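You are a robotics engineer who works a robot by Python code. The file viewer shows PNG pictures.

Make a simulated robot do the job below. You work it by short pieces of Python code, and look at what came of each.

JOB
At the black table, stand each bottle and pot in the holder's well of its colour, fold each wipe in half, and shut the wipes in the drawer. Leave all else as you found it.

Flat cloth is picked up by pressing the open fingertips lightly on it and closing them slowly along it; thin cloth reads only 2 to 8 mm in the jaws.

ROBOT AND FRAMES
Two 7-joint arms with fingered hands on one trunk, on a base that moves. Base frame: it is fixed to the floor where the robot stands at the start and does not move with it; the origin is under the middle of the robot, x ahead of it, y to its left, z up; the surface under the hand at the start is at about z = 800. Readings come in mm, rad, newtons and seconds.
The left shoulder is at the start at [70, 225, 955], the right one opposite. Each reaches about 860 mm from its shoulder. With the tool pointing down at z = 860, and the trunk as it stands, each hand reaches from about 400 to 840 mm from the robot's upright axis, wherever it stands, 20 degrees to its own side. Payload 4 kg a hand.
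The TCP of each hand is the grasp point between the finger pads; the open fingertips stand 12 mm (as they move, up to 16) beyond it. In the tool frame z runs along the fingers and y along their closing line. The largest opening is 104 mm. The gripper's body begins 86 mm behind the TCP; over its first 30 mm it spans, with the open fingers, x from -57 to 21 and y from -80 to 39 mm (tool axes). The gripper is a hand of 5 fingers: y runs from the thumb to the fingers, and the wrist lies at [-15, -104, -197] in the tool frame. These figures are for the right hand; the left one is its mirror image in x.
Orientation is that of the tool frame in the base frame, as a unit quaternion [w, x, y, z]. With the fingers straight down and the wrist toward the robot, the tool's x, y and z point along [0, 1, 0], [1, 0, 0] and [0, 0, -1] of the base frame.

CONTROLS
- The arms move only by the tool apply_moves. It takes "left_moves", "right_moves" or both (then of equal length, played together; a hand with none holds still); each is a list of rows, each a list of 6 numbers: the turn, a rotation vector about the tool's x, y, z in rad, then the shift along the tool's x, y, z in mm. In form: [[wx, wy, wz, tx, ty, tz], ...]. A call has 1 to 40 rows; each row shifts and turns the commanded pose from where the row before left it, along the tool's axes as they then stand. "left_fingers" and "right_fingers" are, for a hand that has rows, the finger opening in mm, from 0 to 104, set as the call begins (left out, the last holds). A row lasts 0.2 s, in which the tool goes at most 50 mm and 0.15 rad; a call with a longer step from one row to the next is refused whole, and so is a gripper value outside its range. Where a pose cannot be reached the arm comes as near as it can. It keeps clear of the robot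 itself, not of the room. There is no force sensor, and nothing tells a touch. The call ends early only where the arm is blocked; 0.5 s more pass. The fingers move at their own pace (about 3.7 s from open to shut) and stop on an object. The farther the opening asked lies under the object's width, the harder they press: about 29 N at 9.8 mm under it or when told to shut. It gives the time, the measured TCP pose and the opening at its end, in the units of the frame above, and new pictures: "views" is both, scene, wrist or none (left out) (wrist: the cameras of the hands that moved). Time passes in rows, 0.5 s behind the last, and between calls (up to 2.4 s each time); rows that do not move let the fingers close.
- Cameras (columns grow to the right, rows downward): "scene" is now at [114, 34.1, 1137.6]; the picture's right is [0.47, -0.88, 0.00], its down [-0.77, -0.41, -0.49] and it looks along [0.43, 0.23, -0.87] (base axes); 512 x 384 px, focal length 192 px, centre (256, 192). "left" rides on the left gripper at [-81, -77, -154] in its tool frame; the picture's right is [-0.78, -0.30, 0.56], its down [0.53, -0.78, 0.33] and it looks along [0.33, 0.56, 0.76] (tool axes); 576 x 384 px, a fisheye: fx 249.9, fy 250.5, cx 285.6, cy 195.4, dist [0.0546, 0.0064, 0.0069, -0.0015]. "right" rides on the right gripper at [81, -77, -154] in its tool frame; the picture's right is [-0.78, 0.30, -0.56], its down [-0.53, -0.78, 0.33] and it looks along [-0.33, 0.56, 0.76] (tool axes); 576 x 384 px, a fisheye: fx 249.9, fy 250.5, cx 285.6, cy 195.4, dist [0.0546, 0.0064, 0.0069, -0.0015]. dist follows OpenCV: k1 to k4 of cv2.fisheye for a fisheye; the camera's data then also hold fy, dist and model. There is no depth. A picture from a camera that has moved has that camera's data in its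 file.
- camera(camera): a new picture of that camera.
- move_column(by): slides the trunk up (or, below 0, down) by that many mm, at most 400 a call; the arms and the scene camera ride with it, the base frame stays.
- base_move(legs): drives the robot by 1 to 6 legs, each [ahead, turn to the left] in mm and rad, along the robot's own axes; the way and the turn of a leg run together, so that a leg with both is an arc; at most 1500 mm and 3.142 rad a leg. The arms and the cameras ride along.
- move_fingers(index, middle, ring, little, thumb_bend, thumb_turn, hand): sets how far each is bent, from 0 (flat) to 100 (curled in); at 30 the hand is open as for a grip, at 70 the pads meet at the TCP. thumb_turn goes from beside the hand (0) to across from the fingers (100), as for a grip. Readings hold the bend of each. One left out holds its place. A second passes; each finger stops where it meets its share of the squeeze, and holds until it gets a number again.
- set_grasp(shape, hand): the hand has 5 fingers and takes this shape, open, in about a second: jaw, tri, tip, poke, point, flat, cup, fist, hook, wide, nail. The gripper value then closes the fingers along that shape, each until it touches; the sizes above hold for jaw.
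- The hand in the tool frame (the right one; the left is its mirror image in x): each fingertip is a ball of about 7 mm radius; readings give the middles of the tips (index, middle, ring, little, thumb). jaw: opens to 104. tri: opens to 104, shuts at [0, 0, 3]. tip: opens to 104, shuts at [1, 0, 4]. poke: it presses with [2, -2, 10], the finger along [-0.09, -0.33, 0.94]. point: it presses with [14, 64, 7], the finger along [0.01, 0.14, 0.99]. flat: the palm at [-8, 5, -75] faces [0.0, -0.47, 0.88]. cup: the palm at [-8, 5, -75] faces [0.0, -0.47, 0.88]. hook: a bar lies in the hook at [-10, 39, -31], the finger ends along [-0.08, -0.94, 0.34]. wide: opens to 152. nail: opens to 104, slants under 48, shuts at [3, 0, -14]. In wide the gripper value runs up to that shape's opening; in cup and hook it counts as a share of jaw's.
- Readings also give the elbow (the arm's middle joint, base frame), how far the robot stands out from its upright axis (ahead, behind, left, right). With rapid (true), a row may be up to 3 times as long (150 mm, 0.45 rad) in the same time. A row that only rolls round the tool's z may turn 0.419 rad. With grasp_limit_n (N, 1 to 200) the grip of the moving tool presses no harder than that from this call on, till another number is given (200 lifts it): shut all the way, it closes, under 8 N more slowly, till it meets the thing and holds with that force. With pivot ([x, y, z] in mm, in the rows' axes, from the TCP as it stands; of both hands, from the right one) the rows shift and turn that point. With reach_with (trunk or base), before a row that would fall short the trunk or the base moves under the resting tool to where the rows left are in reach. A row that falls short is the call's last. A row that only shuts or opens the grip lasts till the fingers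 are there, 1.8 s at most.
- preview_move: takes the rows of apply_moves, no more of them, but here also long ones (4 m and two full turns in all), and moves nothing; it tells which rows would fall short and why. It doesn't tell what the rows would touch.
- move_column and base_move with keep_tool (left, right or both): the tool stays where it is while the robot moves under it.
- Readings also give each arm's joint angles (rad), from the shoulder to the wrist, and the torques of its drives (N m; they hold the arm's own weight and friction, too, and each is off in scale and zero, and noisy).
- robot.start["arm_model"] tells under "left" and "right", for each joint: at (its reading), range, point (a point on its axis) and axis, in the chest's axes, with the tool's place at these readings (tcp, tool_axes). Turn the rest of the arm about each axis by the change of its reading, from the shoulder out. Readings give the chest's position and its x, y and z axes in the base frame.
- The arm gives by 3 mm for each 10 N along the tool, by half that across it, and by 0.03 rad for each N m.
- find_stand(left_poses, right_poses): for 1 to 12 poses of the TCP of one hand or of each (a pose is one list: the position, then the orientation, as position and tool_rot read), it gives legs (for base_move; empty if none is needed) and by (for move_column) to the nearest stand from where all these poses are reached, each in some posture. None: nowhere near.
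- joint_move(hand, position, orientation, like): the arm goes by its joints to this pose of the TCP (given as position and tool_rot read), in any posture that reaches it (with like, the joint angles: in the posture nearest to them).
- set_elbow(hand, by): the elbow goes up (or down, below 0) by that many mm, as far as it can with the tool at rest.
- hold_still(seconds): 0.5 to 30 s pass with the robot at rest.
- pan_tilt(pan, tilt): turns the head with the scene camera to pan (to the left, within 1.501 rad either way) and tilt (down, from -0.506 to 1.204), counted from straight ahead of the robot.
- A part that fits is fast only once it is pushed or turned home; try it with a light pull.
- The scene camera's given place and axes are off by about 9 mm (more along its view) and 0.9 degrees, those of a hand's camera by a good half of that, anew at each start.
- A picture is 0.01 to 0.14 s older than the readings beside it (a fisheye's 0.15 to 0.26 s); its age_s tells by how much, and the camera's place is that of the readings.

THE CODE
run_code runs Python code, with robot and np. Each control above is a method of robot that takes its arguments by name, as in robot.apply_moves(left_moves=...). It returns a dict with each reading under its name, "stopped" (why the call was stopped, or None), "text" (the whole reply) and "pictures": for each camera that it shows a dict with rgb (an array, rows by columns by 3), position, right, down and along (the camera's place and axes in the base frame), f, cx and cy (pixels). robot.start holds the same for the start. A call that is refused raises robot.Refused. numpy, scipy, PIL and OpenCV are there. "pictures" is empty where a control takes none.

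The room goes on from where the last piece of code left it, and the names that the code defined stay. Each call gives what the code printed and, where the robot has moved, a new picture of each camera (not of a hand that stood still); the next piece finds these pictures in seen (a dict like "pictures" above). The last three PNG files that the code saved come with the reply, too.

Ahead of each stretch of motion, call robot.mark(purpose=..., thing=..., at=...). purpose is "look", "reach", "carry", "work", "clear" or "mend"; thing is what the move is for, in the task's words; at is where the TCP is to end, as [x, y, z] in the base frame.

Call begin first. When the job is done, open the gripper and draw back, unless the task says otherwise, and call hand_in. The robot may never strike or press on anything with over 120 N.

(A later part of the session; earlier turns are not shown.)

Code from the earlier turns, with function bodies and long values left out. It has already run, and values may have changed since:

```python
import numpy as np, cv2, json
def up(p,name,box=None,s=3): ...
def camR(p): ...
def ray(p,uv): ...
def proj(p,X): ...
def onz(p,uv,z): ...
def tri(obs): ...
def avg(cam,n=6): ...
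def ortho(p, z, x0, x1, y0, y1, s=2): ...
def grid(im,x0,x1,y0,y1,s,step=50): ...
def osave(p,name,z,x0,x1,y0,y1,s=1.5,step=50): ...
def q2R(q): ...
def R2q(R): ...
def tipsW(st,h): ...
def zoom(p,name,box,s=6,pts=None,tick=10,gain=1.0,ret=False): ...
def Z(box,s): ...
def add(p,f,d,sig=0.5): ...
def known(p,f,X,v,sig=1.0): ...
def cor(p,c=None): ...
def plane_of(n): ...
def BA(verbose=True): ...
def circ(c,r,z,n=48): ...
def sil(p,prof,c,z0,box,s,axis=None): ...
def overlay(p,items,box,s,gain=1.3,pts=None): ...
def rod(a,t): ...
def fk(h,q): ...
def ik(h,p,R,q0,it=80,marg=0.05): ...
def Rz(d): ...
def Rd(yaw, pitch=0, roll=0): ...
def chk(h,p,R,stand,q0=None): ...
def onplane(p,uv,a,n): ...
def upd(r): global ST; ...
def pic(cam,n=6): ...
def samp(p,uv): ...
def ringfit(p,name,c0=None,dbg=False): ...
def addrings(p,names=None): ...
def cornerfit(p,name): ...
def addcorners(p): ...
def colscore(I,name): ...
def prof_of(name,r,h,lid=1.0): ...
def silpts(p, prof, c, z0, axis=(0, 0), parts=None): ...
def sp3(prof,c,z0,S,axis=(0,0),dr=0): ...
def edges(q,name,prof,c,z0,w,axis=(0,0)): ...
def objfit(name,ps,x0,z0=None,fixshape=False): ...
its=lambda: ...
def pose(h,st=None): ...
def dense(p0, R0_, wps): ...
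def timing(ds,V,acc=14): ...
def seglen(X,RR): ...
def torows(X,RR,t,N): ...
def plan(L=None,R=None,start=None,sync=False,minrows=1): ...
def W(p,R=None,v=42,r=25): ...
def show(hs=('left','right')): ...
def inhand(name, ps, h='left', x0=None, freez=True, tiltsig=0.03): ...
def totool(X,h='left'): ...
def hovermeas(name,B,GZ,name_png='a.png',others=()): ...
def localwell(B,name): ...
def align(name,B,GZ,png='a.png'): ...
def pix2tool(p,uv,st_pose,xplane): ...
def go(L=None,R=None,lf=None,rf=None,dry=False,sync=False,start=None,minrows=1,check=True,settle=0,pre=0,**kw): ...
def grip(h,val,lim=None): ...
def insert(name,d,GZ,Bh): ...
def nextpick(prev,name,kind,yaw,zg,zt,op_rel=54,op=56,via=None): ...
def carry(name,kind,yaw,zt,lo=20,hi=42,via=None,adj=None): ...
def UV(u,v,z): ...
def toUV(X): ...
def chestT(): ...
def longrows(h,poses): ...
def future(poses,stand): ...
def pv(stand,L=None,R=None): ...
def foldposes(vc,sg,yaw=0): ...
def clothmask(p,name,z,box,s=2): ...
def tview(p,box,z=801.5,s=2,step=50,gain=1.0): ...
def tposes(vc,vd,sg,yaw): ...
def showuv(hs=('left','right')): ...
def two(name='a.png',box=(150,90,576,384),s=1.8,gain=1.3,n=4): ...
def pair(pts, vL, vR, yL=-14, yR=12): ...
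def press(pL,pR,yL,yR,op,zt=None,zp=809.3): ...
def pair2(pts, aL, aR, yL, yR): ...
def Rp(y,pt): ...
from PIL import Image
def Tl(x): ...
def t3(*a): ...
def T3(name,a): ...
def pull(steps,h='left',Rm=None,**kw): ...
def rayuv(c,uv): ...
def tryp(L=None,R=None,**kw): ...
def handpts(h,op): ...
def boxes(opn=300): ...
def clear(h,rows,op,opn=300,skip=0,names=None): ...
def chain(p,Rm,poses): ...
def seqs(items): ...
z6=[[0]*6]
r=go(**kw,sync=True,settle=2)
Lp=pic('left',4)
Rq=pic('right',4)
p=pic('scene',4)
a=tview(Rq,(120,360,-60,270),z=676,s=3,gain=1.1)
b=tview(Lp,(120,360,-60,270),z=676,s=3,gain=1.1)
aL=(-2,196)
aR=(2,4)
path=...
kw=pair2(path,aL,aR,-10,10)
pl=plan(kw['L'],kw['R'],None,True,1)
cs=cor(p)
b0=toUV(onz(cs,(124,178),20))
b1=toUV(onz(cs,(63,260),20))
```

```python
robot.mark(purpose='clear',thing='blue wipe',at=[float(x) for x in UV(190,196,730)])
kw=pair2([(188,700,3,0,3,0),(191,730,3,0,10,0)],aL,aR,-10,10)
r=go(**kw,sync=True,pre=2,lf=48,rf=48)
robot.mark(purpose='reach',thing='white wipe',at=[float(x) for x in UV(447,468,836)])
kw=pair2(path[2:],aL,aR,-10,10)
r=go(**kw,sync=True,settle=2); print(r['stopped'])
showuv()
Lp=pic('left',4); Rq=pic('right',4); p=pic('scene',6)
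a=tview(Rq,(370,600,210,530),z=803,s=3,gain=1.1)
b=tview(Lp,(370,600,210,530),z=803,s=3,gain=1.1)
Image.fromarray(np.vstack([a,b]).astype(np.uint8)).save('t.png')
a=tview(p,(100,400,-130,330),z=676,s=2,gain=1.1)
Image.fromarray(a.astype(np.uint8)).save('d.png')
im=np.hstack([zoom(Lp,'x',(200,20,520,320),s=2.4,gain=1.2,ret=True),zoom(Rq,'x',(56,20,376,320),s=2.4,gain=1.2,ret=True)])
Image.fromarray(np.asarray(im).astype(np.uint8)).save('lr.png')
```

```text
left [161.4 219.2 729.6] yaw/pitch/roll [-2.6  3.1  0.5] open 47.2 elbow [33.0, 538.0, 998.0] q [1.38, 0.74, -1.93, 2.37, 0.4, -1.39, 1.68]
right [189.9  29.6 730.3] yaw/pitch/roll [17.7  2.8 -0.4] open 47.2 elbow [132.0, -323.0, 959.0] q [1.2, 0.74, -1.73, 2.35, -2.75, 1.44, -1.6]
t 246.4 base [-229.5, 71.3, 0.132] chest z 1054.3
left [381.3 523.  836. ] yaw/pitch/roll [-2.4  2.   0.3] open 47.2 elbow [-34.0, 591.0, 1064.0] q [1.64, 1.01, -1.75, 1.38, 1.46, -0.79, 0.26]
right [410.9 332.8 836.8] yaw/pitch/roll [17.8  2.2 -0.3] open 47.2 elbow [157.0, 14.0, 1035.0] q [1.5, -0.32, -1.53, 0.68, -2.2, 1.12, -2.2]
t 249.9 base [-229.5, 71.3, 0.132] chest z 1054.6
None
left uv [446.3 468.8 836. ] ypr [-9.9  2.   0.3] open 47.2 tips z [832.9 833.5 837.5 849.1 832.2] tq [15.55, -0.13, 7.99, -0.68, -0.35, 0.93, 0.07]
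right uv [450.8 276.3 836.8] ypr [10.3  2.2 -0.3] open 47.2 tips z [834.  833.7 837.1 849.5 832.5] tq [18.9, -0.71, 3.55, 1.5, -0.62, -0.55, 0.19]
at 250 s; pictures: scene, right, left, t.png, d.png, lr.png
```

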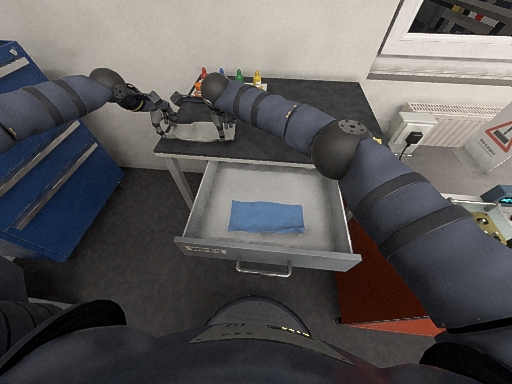

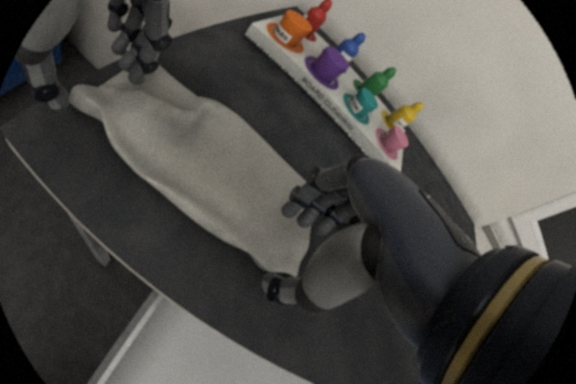

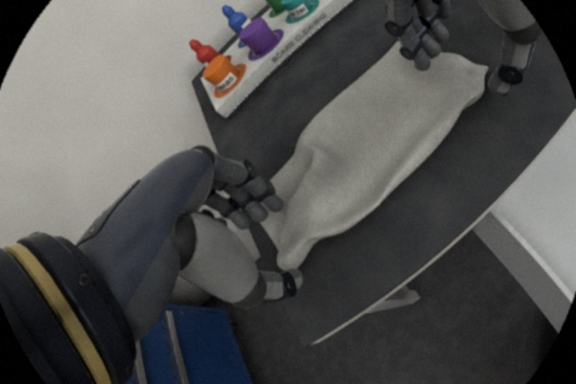

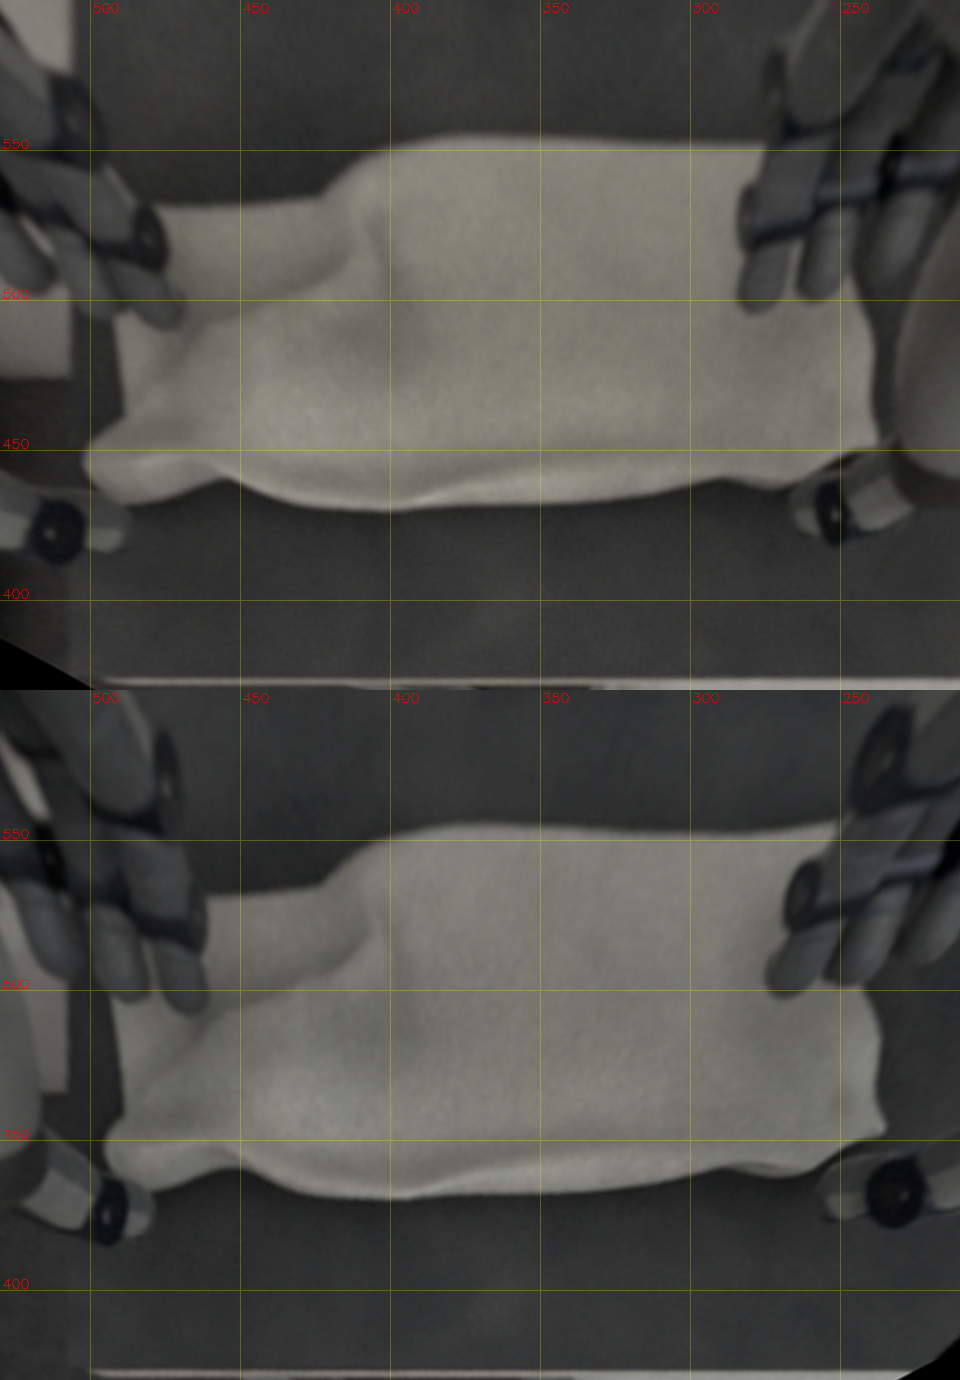

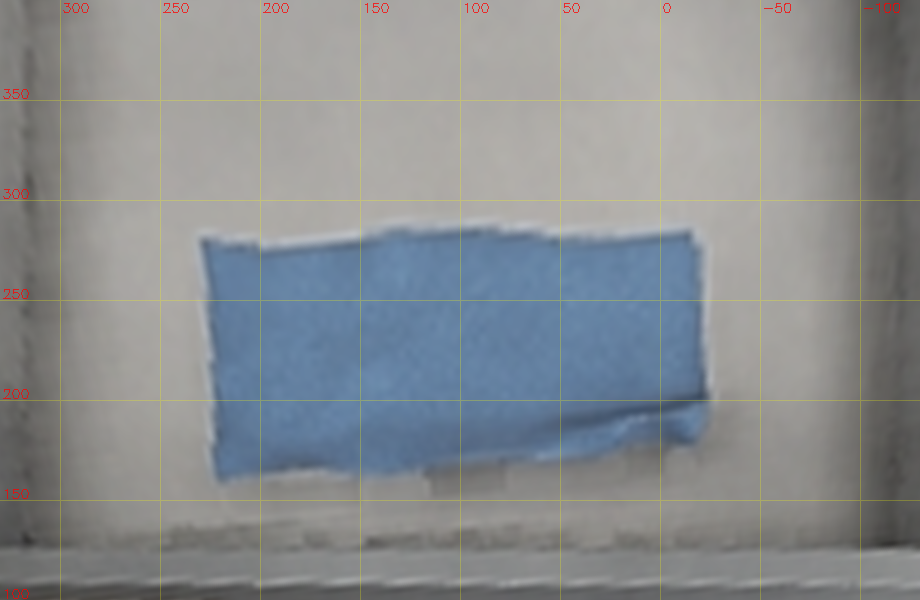

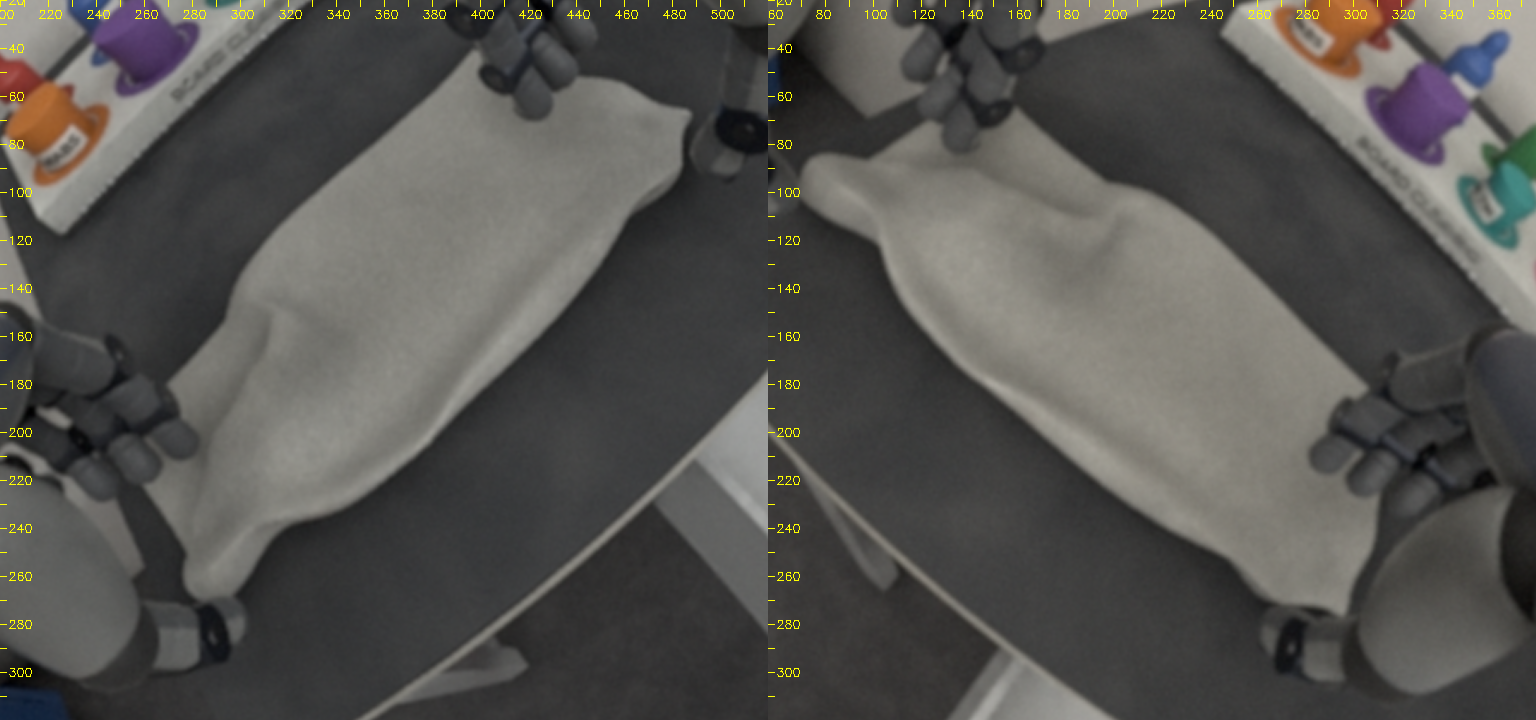

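```python
Lp=pic('left',14); Rq=pic('right',14)
def enh(pp,box,s,lo,hi):
    x0,y0,x1,y1=box; im=pp['rgb'][y0:y1,x0:x1].astype(float).mean(2)
    im=cv2.resize(im,None,fx=s,fy=s,interpolation=cv2.INTER_CUBIC)
    im=np.clip((im-lo)/(hi-lo),0,1)*255
    im=np.dstack([im]*3).astype(np.uint8).copy()
    for x in range((x0//20+1)*20,x1,20): cv2.putText(im,str(x),(int((x-x0)*s)-10,12),0,0.4,(255,60,60),1)
    for y in range((y0//20+1)*20,y1,20): cv2.putText(im,str(y),(0,int((y-y0)*s)+4),0,0.4,(255,60,60),1)
    return im
Image.fromarray(enh(Lp,(250,110,390,280),6,75,150)).save('l.png')
Image.fromarray(enh(Rq,(60,55,240,195),6,75,150)).save('r.png')
```

```text
at 250 s; pictures: l.png, r.png
```

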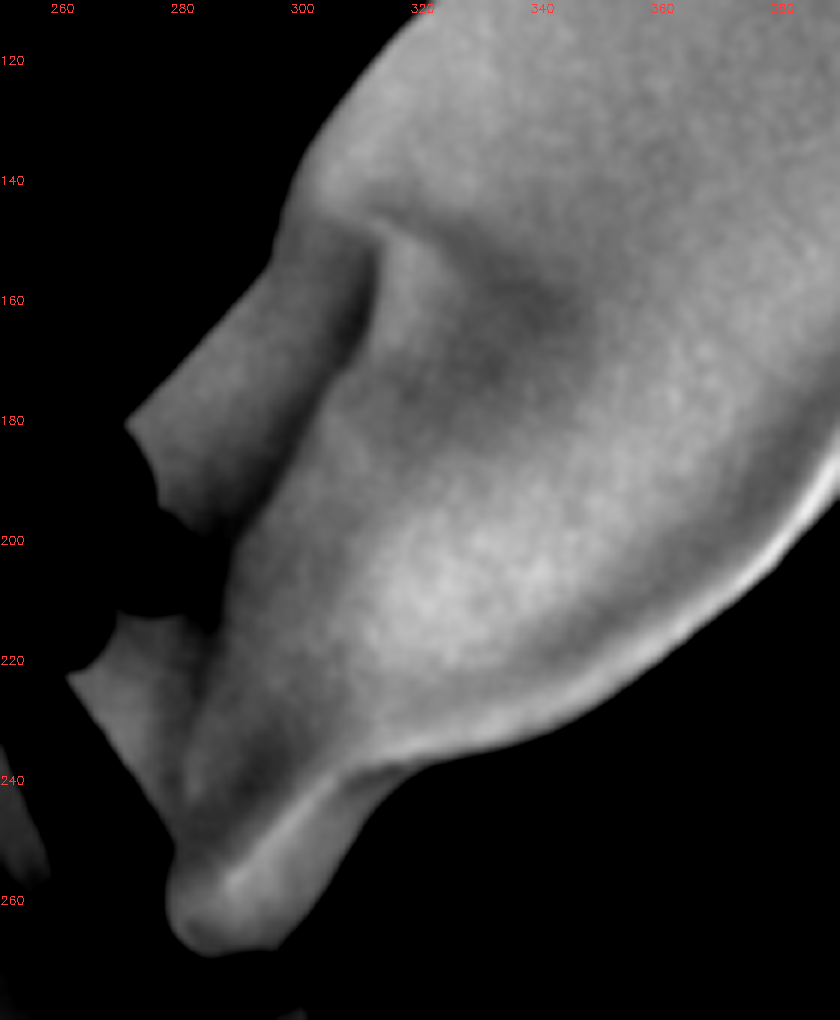

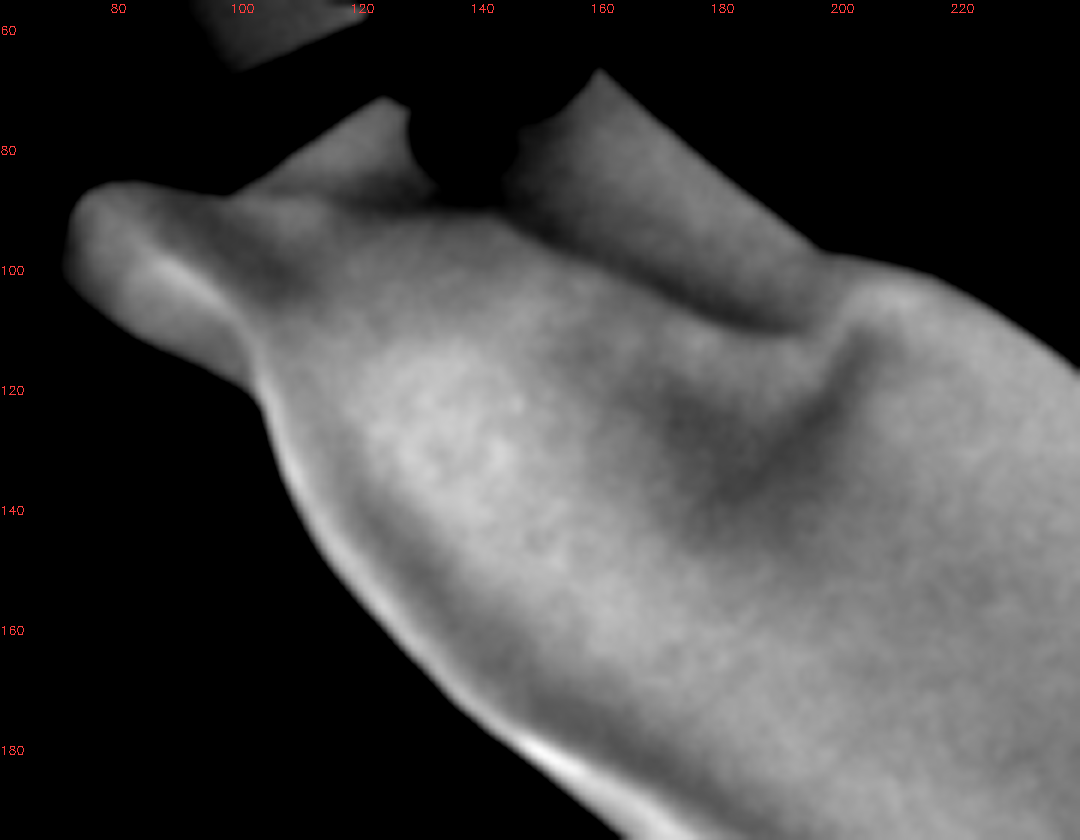

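```python
robot.mark(purpose='reach',thing='white wipe',at=[float(x) for x in UV(440,465,811)])
go(L=[W(UV(440,465,828),Rp(-10,2),v=10,r=3),W(UV(440,465,810),Rp(-10,2),v=8,r=0)],R=[W(UV(452,273,828),Rp(10,2),v=10,r=3),W(UV(452,273,810),Rp(10,2),v=8,r=0)],sync=True)
showuv()
r=upd(robot.apply_moves(left_moves=z6*12,right_moves=z6*12,left_fingers=0,right_fingers=0,grasp_limit_n=15)); print(r['stopped'])
showuv()
def look(box,z,gain=1.2,s=3):
    global Lp,Rq
    Lp=pic('left',5); Rq=pic('right',5)
    a=tview(Rq,box,z=z,s=s,gain=gain); b=tview(Lp,box,z=z,s=s,gain=gain)
    Image.fromarray(np.vstack([a,b]).astype(np.uint8)).save('t.png')
    im=np.hstack([zoom(Lp,'x',(200,20,520,340),s=2.4,gain=gain,ret=True),zoom(Rq,'x',(56,20,376,340),s=2.4,gain=gain,ret=True)])
    Image.fromarray(np.asarray(im).astype(np.uint8)).save('lr.png')
look((370,600,210,530),803)
```

```text
left [375.8 518.1 813.7] yaw/pitch/roll [-2.5  2.1  0.5] open 47.3 elbow [-36.0, 592.0, 1056.0] q [1.59, 1.02, -1.76, 1.4, 1.41, -0.75, 0.3]
right [412.6 329.  813.2] yaw/pitch/roll [17.3  2.2 -0.2] open 47.3 elbow [156.0, 14.0, 1023.0] q [1.47, -0.32, -1.56, 0.66, -2.22, 1.08, -2.18]
t 251.2 base [-229.5, 71.3, 0.132] chest z 1054.9
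left uv [440.2 464.6 813.7] ypr [-10.    2.1   0.5] open 47.3 tips z [810.6 811.3 815.3 827.  809.9] tq [12.96, 0.01, 5.77, -0.31, -0.31, 0.3, 0.0]
right uv [452.  272.3 813.2] ypr [ 9.8  2.2 -0.2] open 47.3 tips z [810.4 810.1 813.5 825.9 808.5] tq [16.3, -1.05, 2.85, 0.76, -0.09, -0.04, 0.04]
None
left uv [439.5 464.9 814.3] ypr [-9.9  2.   0.6] open 0.0 tips z [811.7 808.7 814.7 827.1 811.4] tq [13.01, -0.76, 5.89, -0.54, -0.17, 0.31, 0.03]
right uv [449.9 273.8 813.8] ypr [10.   2.  -0.6] open 0.0 tips z [810.3 809.8 812.9 826.2 809.5] tq [16.42, 0.02, 2.28, -0.1, -0.66, -0.16, 0.03]
at 255 s; pictures: scene, right, left, t.png, lr.png
```

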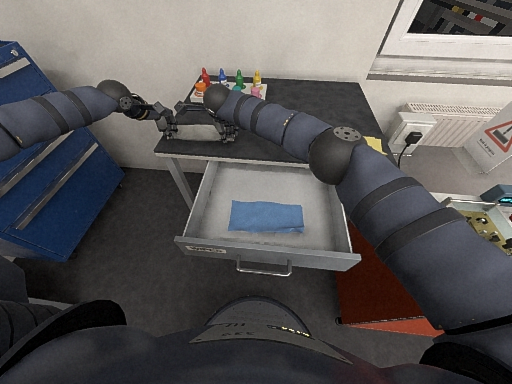

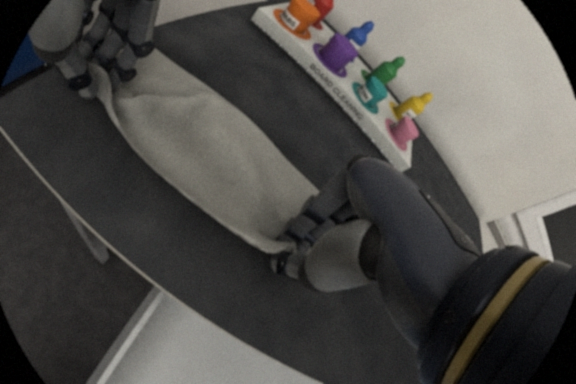

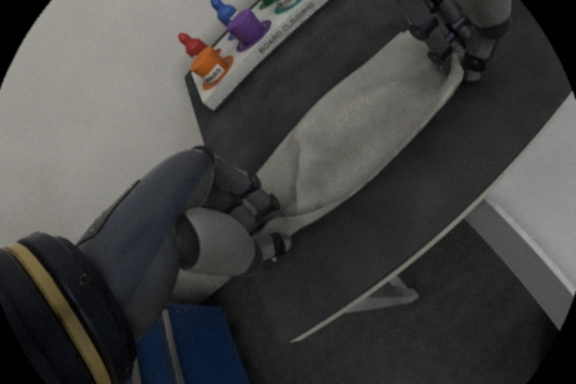

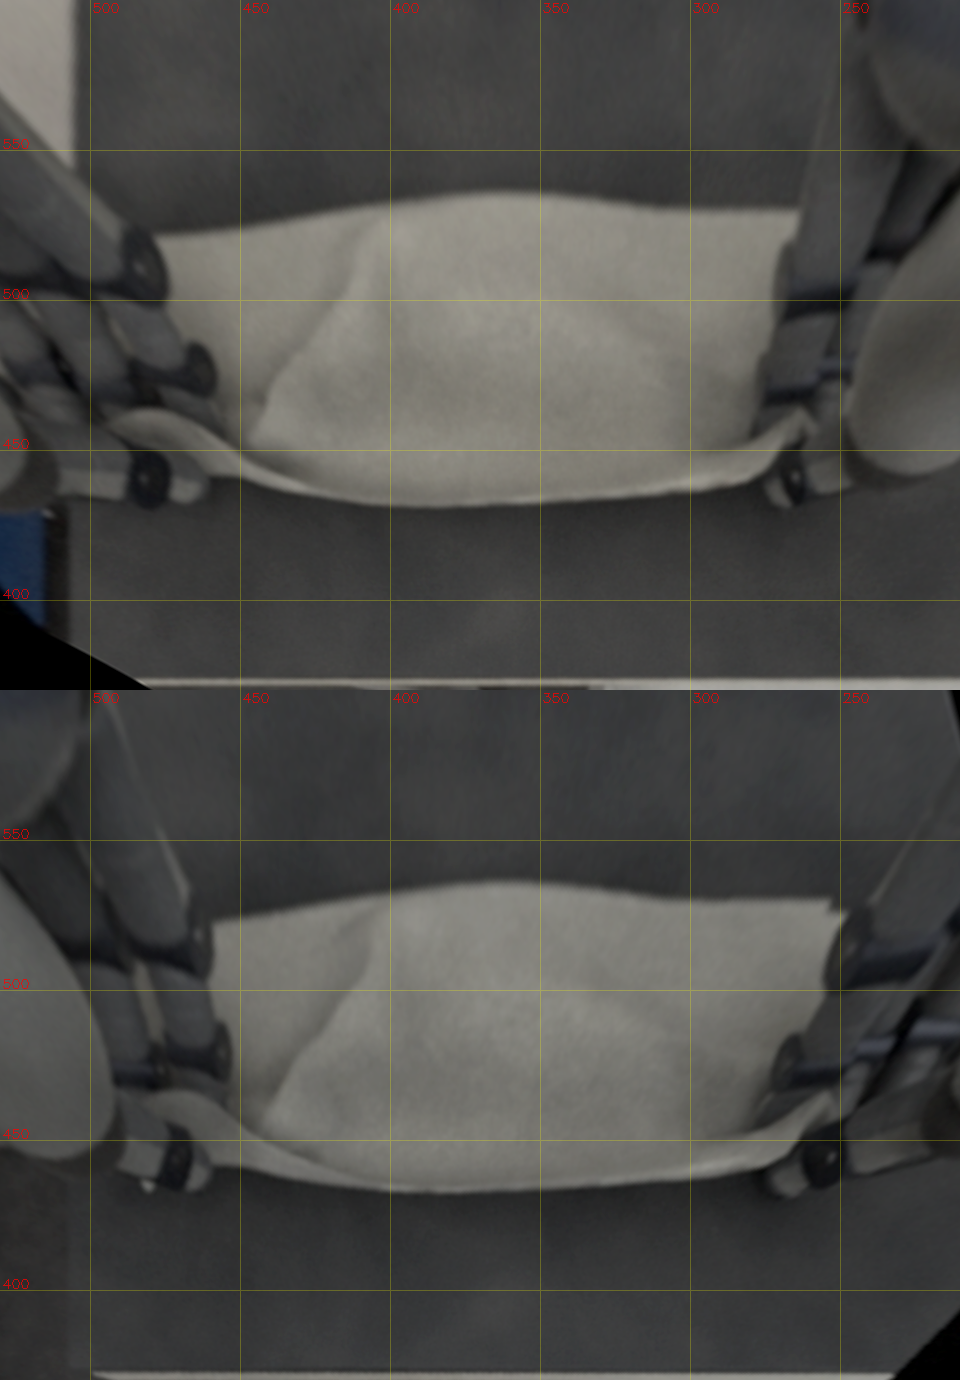

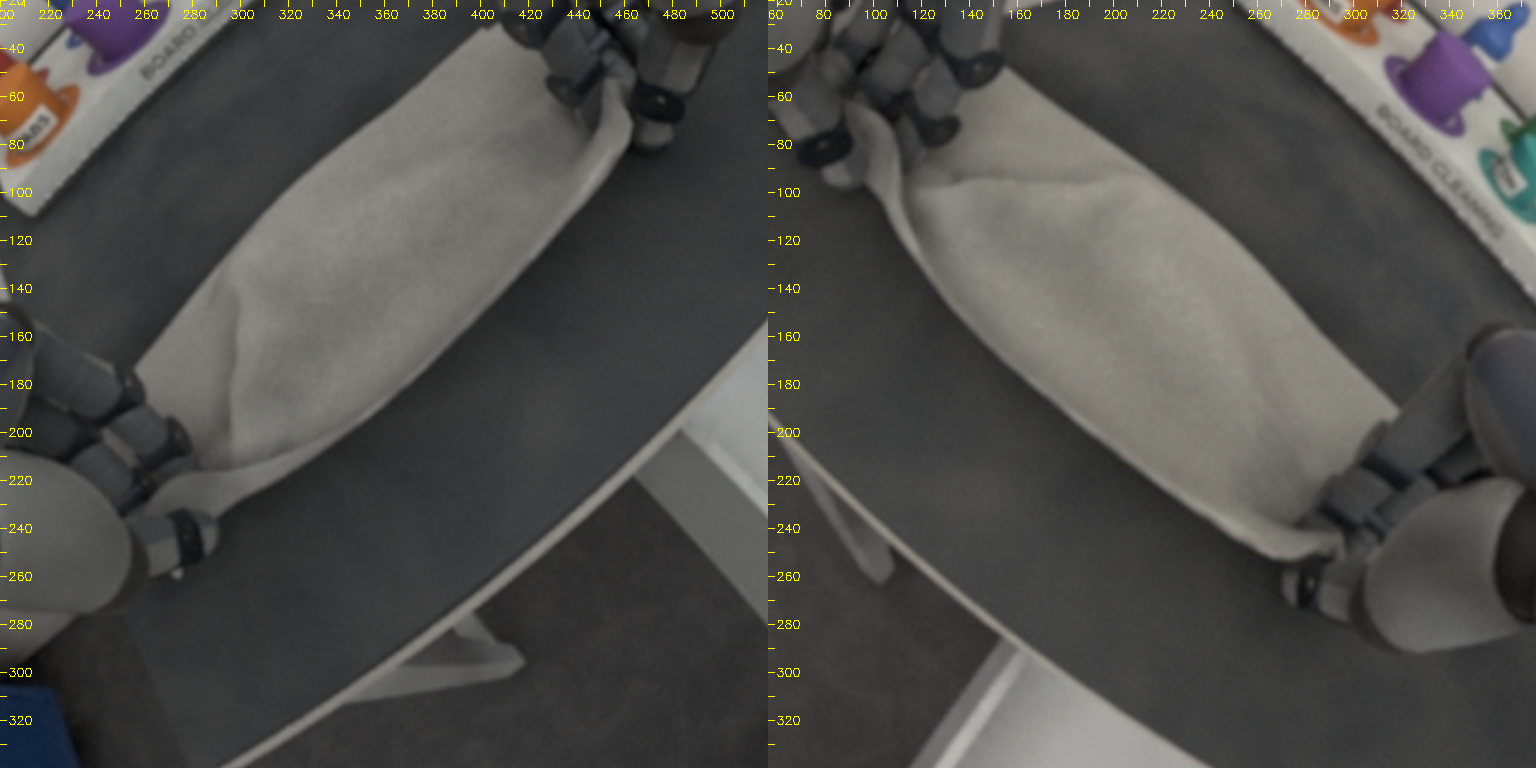

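```python
robot.mark(purpose='carry',thing='white wipe',at=[float(x) for x in UV(225,240,703)])
L=[W(UV(442,465,830),Rp(-10,2),v=8,r=6),W(UV(440,455,880),Rp(-10,5),v=16,r=20),W(UV(425,425,940),Rp(-10,8),v=20,r=0)]
R=[W(UV(452,273,830),Rp(10,2),v=8,r=6),W(UV(446,262,880),Rp(10,5),v=16,r=20),W(UV(429,232,940),Rp(10,8),v=20,r=0)]
r=go(L=L,R=R,sync=True,settle=3); showuv()
Lp=pic('left',8); Rq=pic('right',8); p=pic('scene',8)
im=np.hstack([zoom(Lp,'x',(200,20,520,384),s=2.4,gain=1.2,ret=True),zoom(Rq,'x',(56,20,376,384),s=2.4,gain=1.2,ret=True)])
Image.fromarray(np.asarray(im).astype(np.uint8)).save('lr.png')
zoom(p,'s.png',(140,70,260,170),s=8,gain=1.1)
```

```text
left [367.2 477.8 935.8] yaw/pitch/roll [-2.4  7.4  1.2] open 0.0 elbow [-53.0, 598.0, 1096.0] q [1.83, 1.06, -1.73, 1.6, 1.36, -0.93, 0.46]
right [397.6 285.1 936.6] yaw/pitch/roll [17.4  8.  -1.1] open 0.0 elbow [186.0, -61.0, 1088.0] q [1.67, -0.08, -1.51, 1.13, -2.2, 1.29, -2.04]
t 257.6 base [-229.5, 71.3, 0.132] chest z 1053.4
left uv [426.4 425.8 935.8] ypr [-9.9  7.4  1.2] open 0.0 tips z [934.5 931.2 936.8 949.5 934. ] tq [14.58, -2.75, 8.17, -1.28, -0.46, 0.92, 0.02]
right uv [431.4 230.8 936.6] ypr [ 9.9  8.  -1.1] open 0.0 tips z [933.3 932.6 935.9 949.2 930.3] tq [18.39, 0.9, 5.13, 0.47, -0.8, -0.43, 0.17]
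at 258 s; pictures: scene, right, left, lr.png, s.png
```

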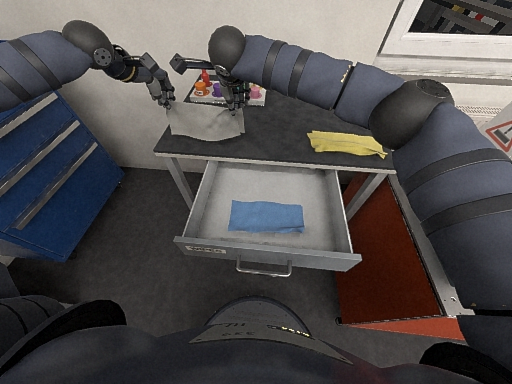

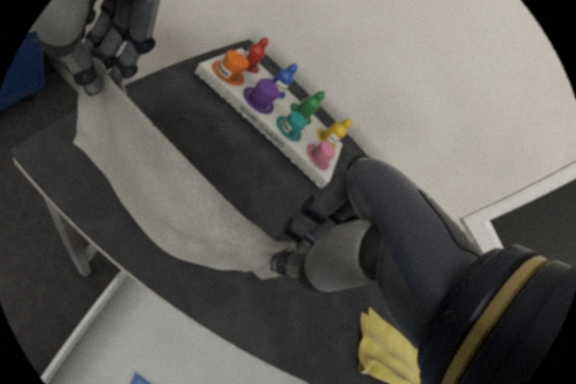

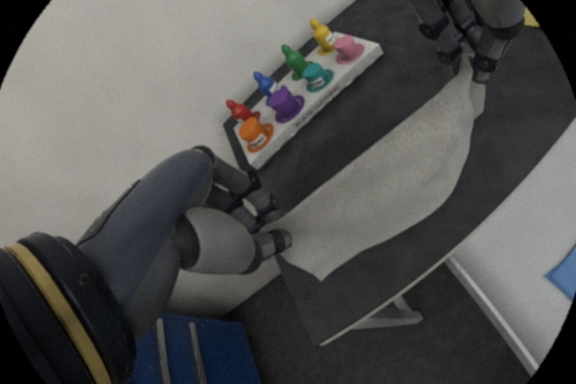

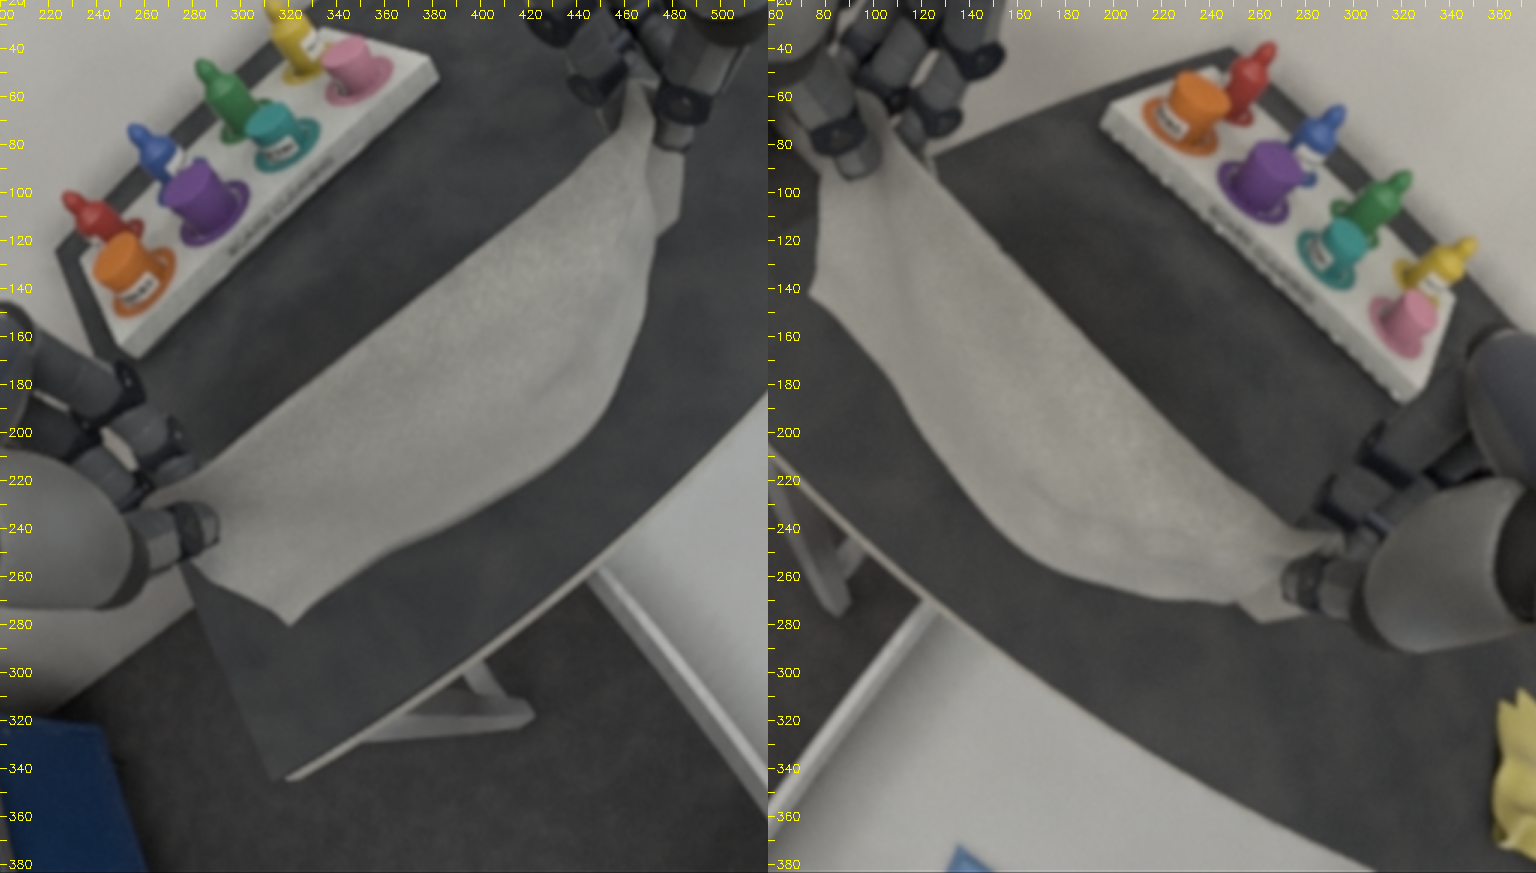

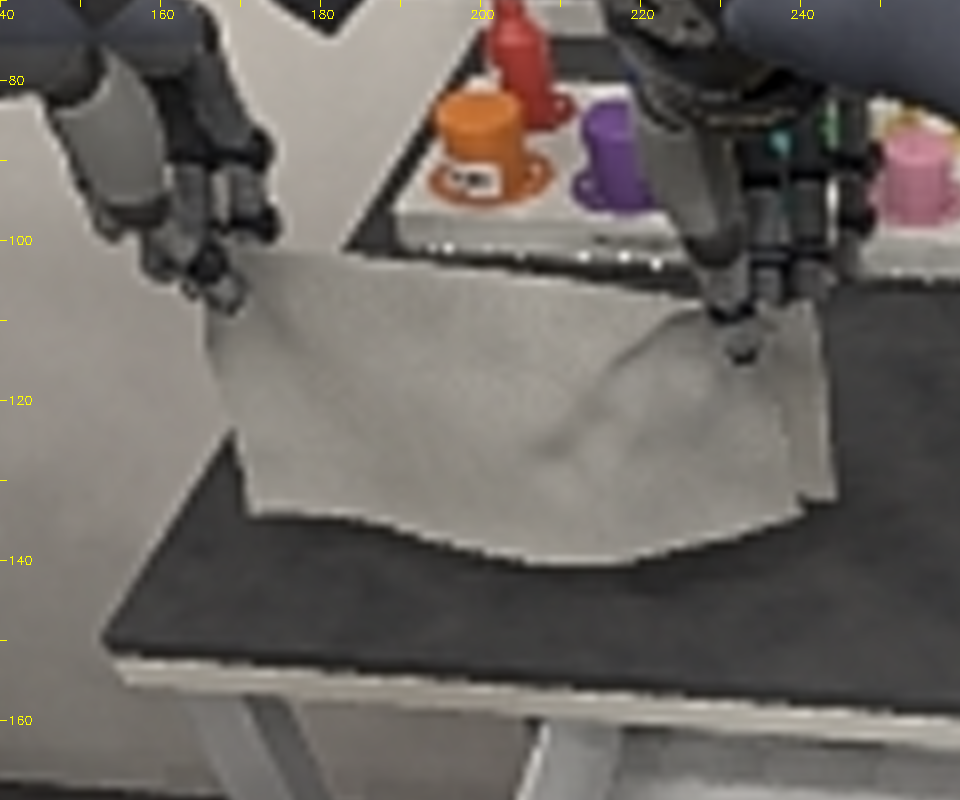

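```python
zoom(Rq,'r.png',(60,50,160,160),s=9,gain=1.3)
zoom(Lp,'l.png',(240,190,350,300),s=8,gain=1.3)
cl,cr,cs=cor(Lp),cor(Rq),cor(p)
T3('nearL',[(cl,(320.5,280)),(cr,(73.5,143)),(cs,(171,134.3))])
T3('cR1',[(cl,(482,111)),(cr,(261,278.5)),(cs,(240,134))])
T3('cR2',[(cl,(482,111)),(cr,(261,278.5)),(cs,(244.5,132))])
```

```text
nearL [426.4 451.4 828.8] [[0.1, 0.8], [0.2, -0.5], [0.2, -0.0]]
cR1 [434.8 205.8 851.9] [[1.0, 3.6], [-4.9, 0.6], [1.7, -2.2]]
cR2 [442.2 198.  845.8] [[-0.1, -0.3], [0.4, 0.0], [-0.1, 0.2]]
at 258 s; pictures: r.png, l.png
```

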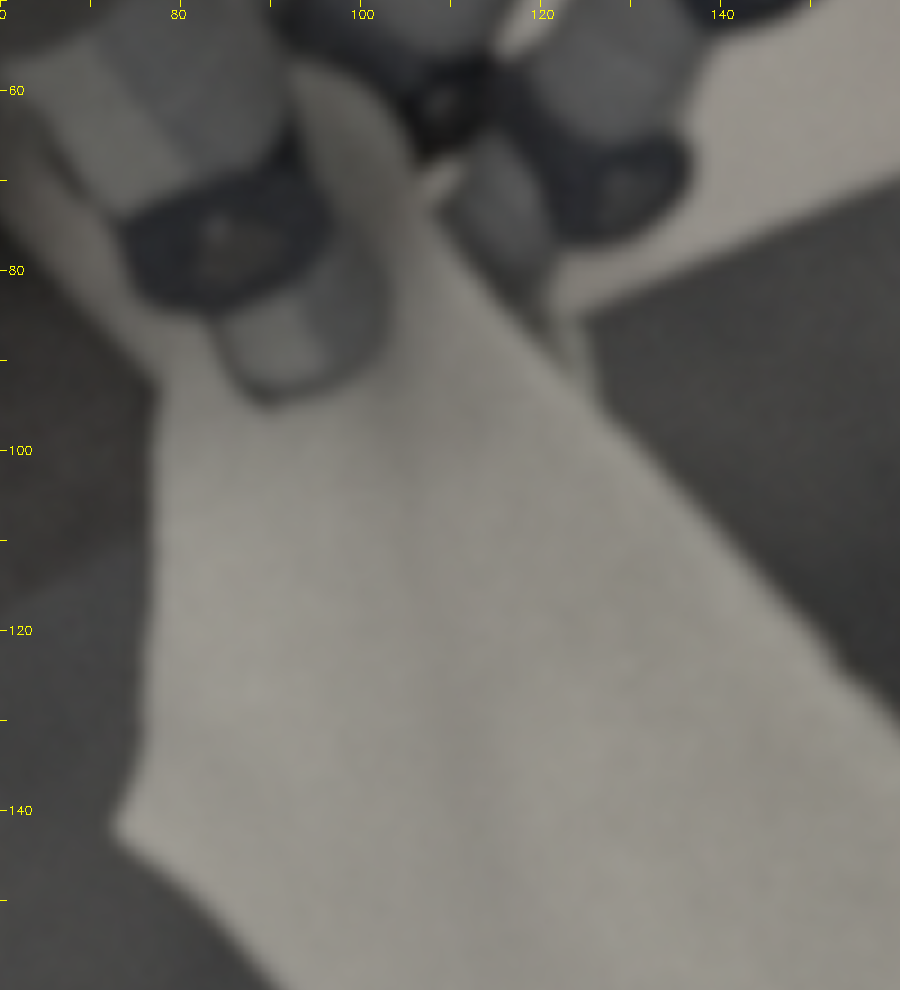

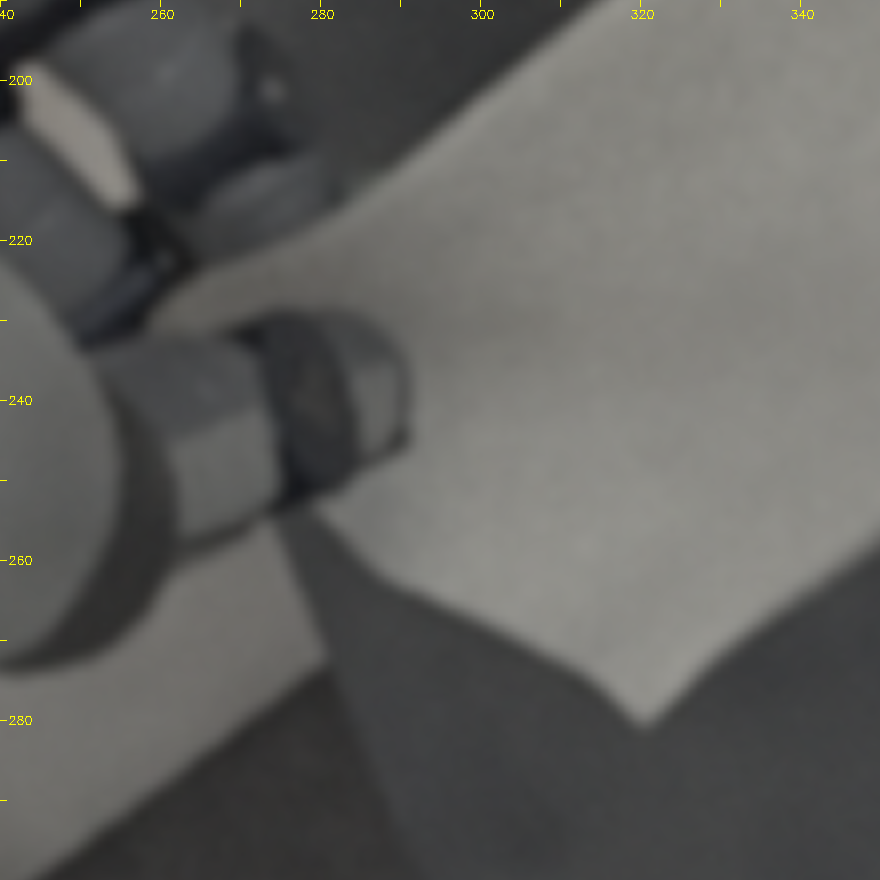

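```python
aL=(-2,97); aR=(2,-97)
path=[(462,936,10,250,36,40),(480,915,12,165,24,18),(452,888,12,142,16,25),(415,856,12,140,16,25),(388,838,11,140,14,0)]
kw=pair2(path,aL,aR,-10,10)
r=go(**kw,sync=True,settle=2); showuv()
look((360,590,-20,300),803)
```

```text
left [351.7 284.4 837.9] yaw/pitch/roll [-3.  11.   1.9] open 0.0 elbow [30.0, 546.0, 1067.0] q [1.64, 0.78, -1.79, 1.91, 0.75, -1.02, 1.25]
right [380.2  93.1 838.5] yaw/pitch/roll [17.6 10.8 -2.3] open 0.0 elbow [179.0, -258.0, 1028.0] q [1.48, 0.53, -1.59, 1.81, -2.45, 1.23, -1.89]
t 261.5 base [-229.5, 71.3, 0.132] chest z 1053.3
left uv [385.8 236.1 837.9] ypr [-10.5  11.    1.9] open 0.0 tips z [837.5 833.6 839.4 852.3 836.1] tq [15.51, -0.78, 7.89, -0.32, -0.76, 0.38, -0.05]
right uv [389.1  42.7 838.5] ypr [10.1 10.8 -2.3] open 0.0 tips z [835.3 834.8 838.3 851.9 831.7] tq [17.68, -0.52, 6.71, 0.92, -0.66, -0.29, 0.11]
at 262 s; pictures: scene, right, left, t.png, lr.png
```

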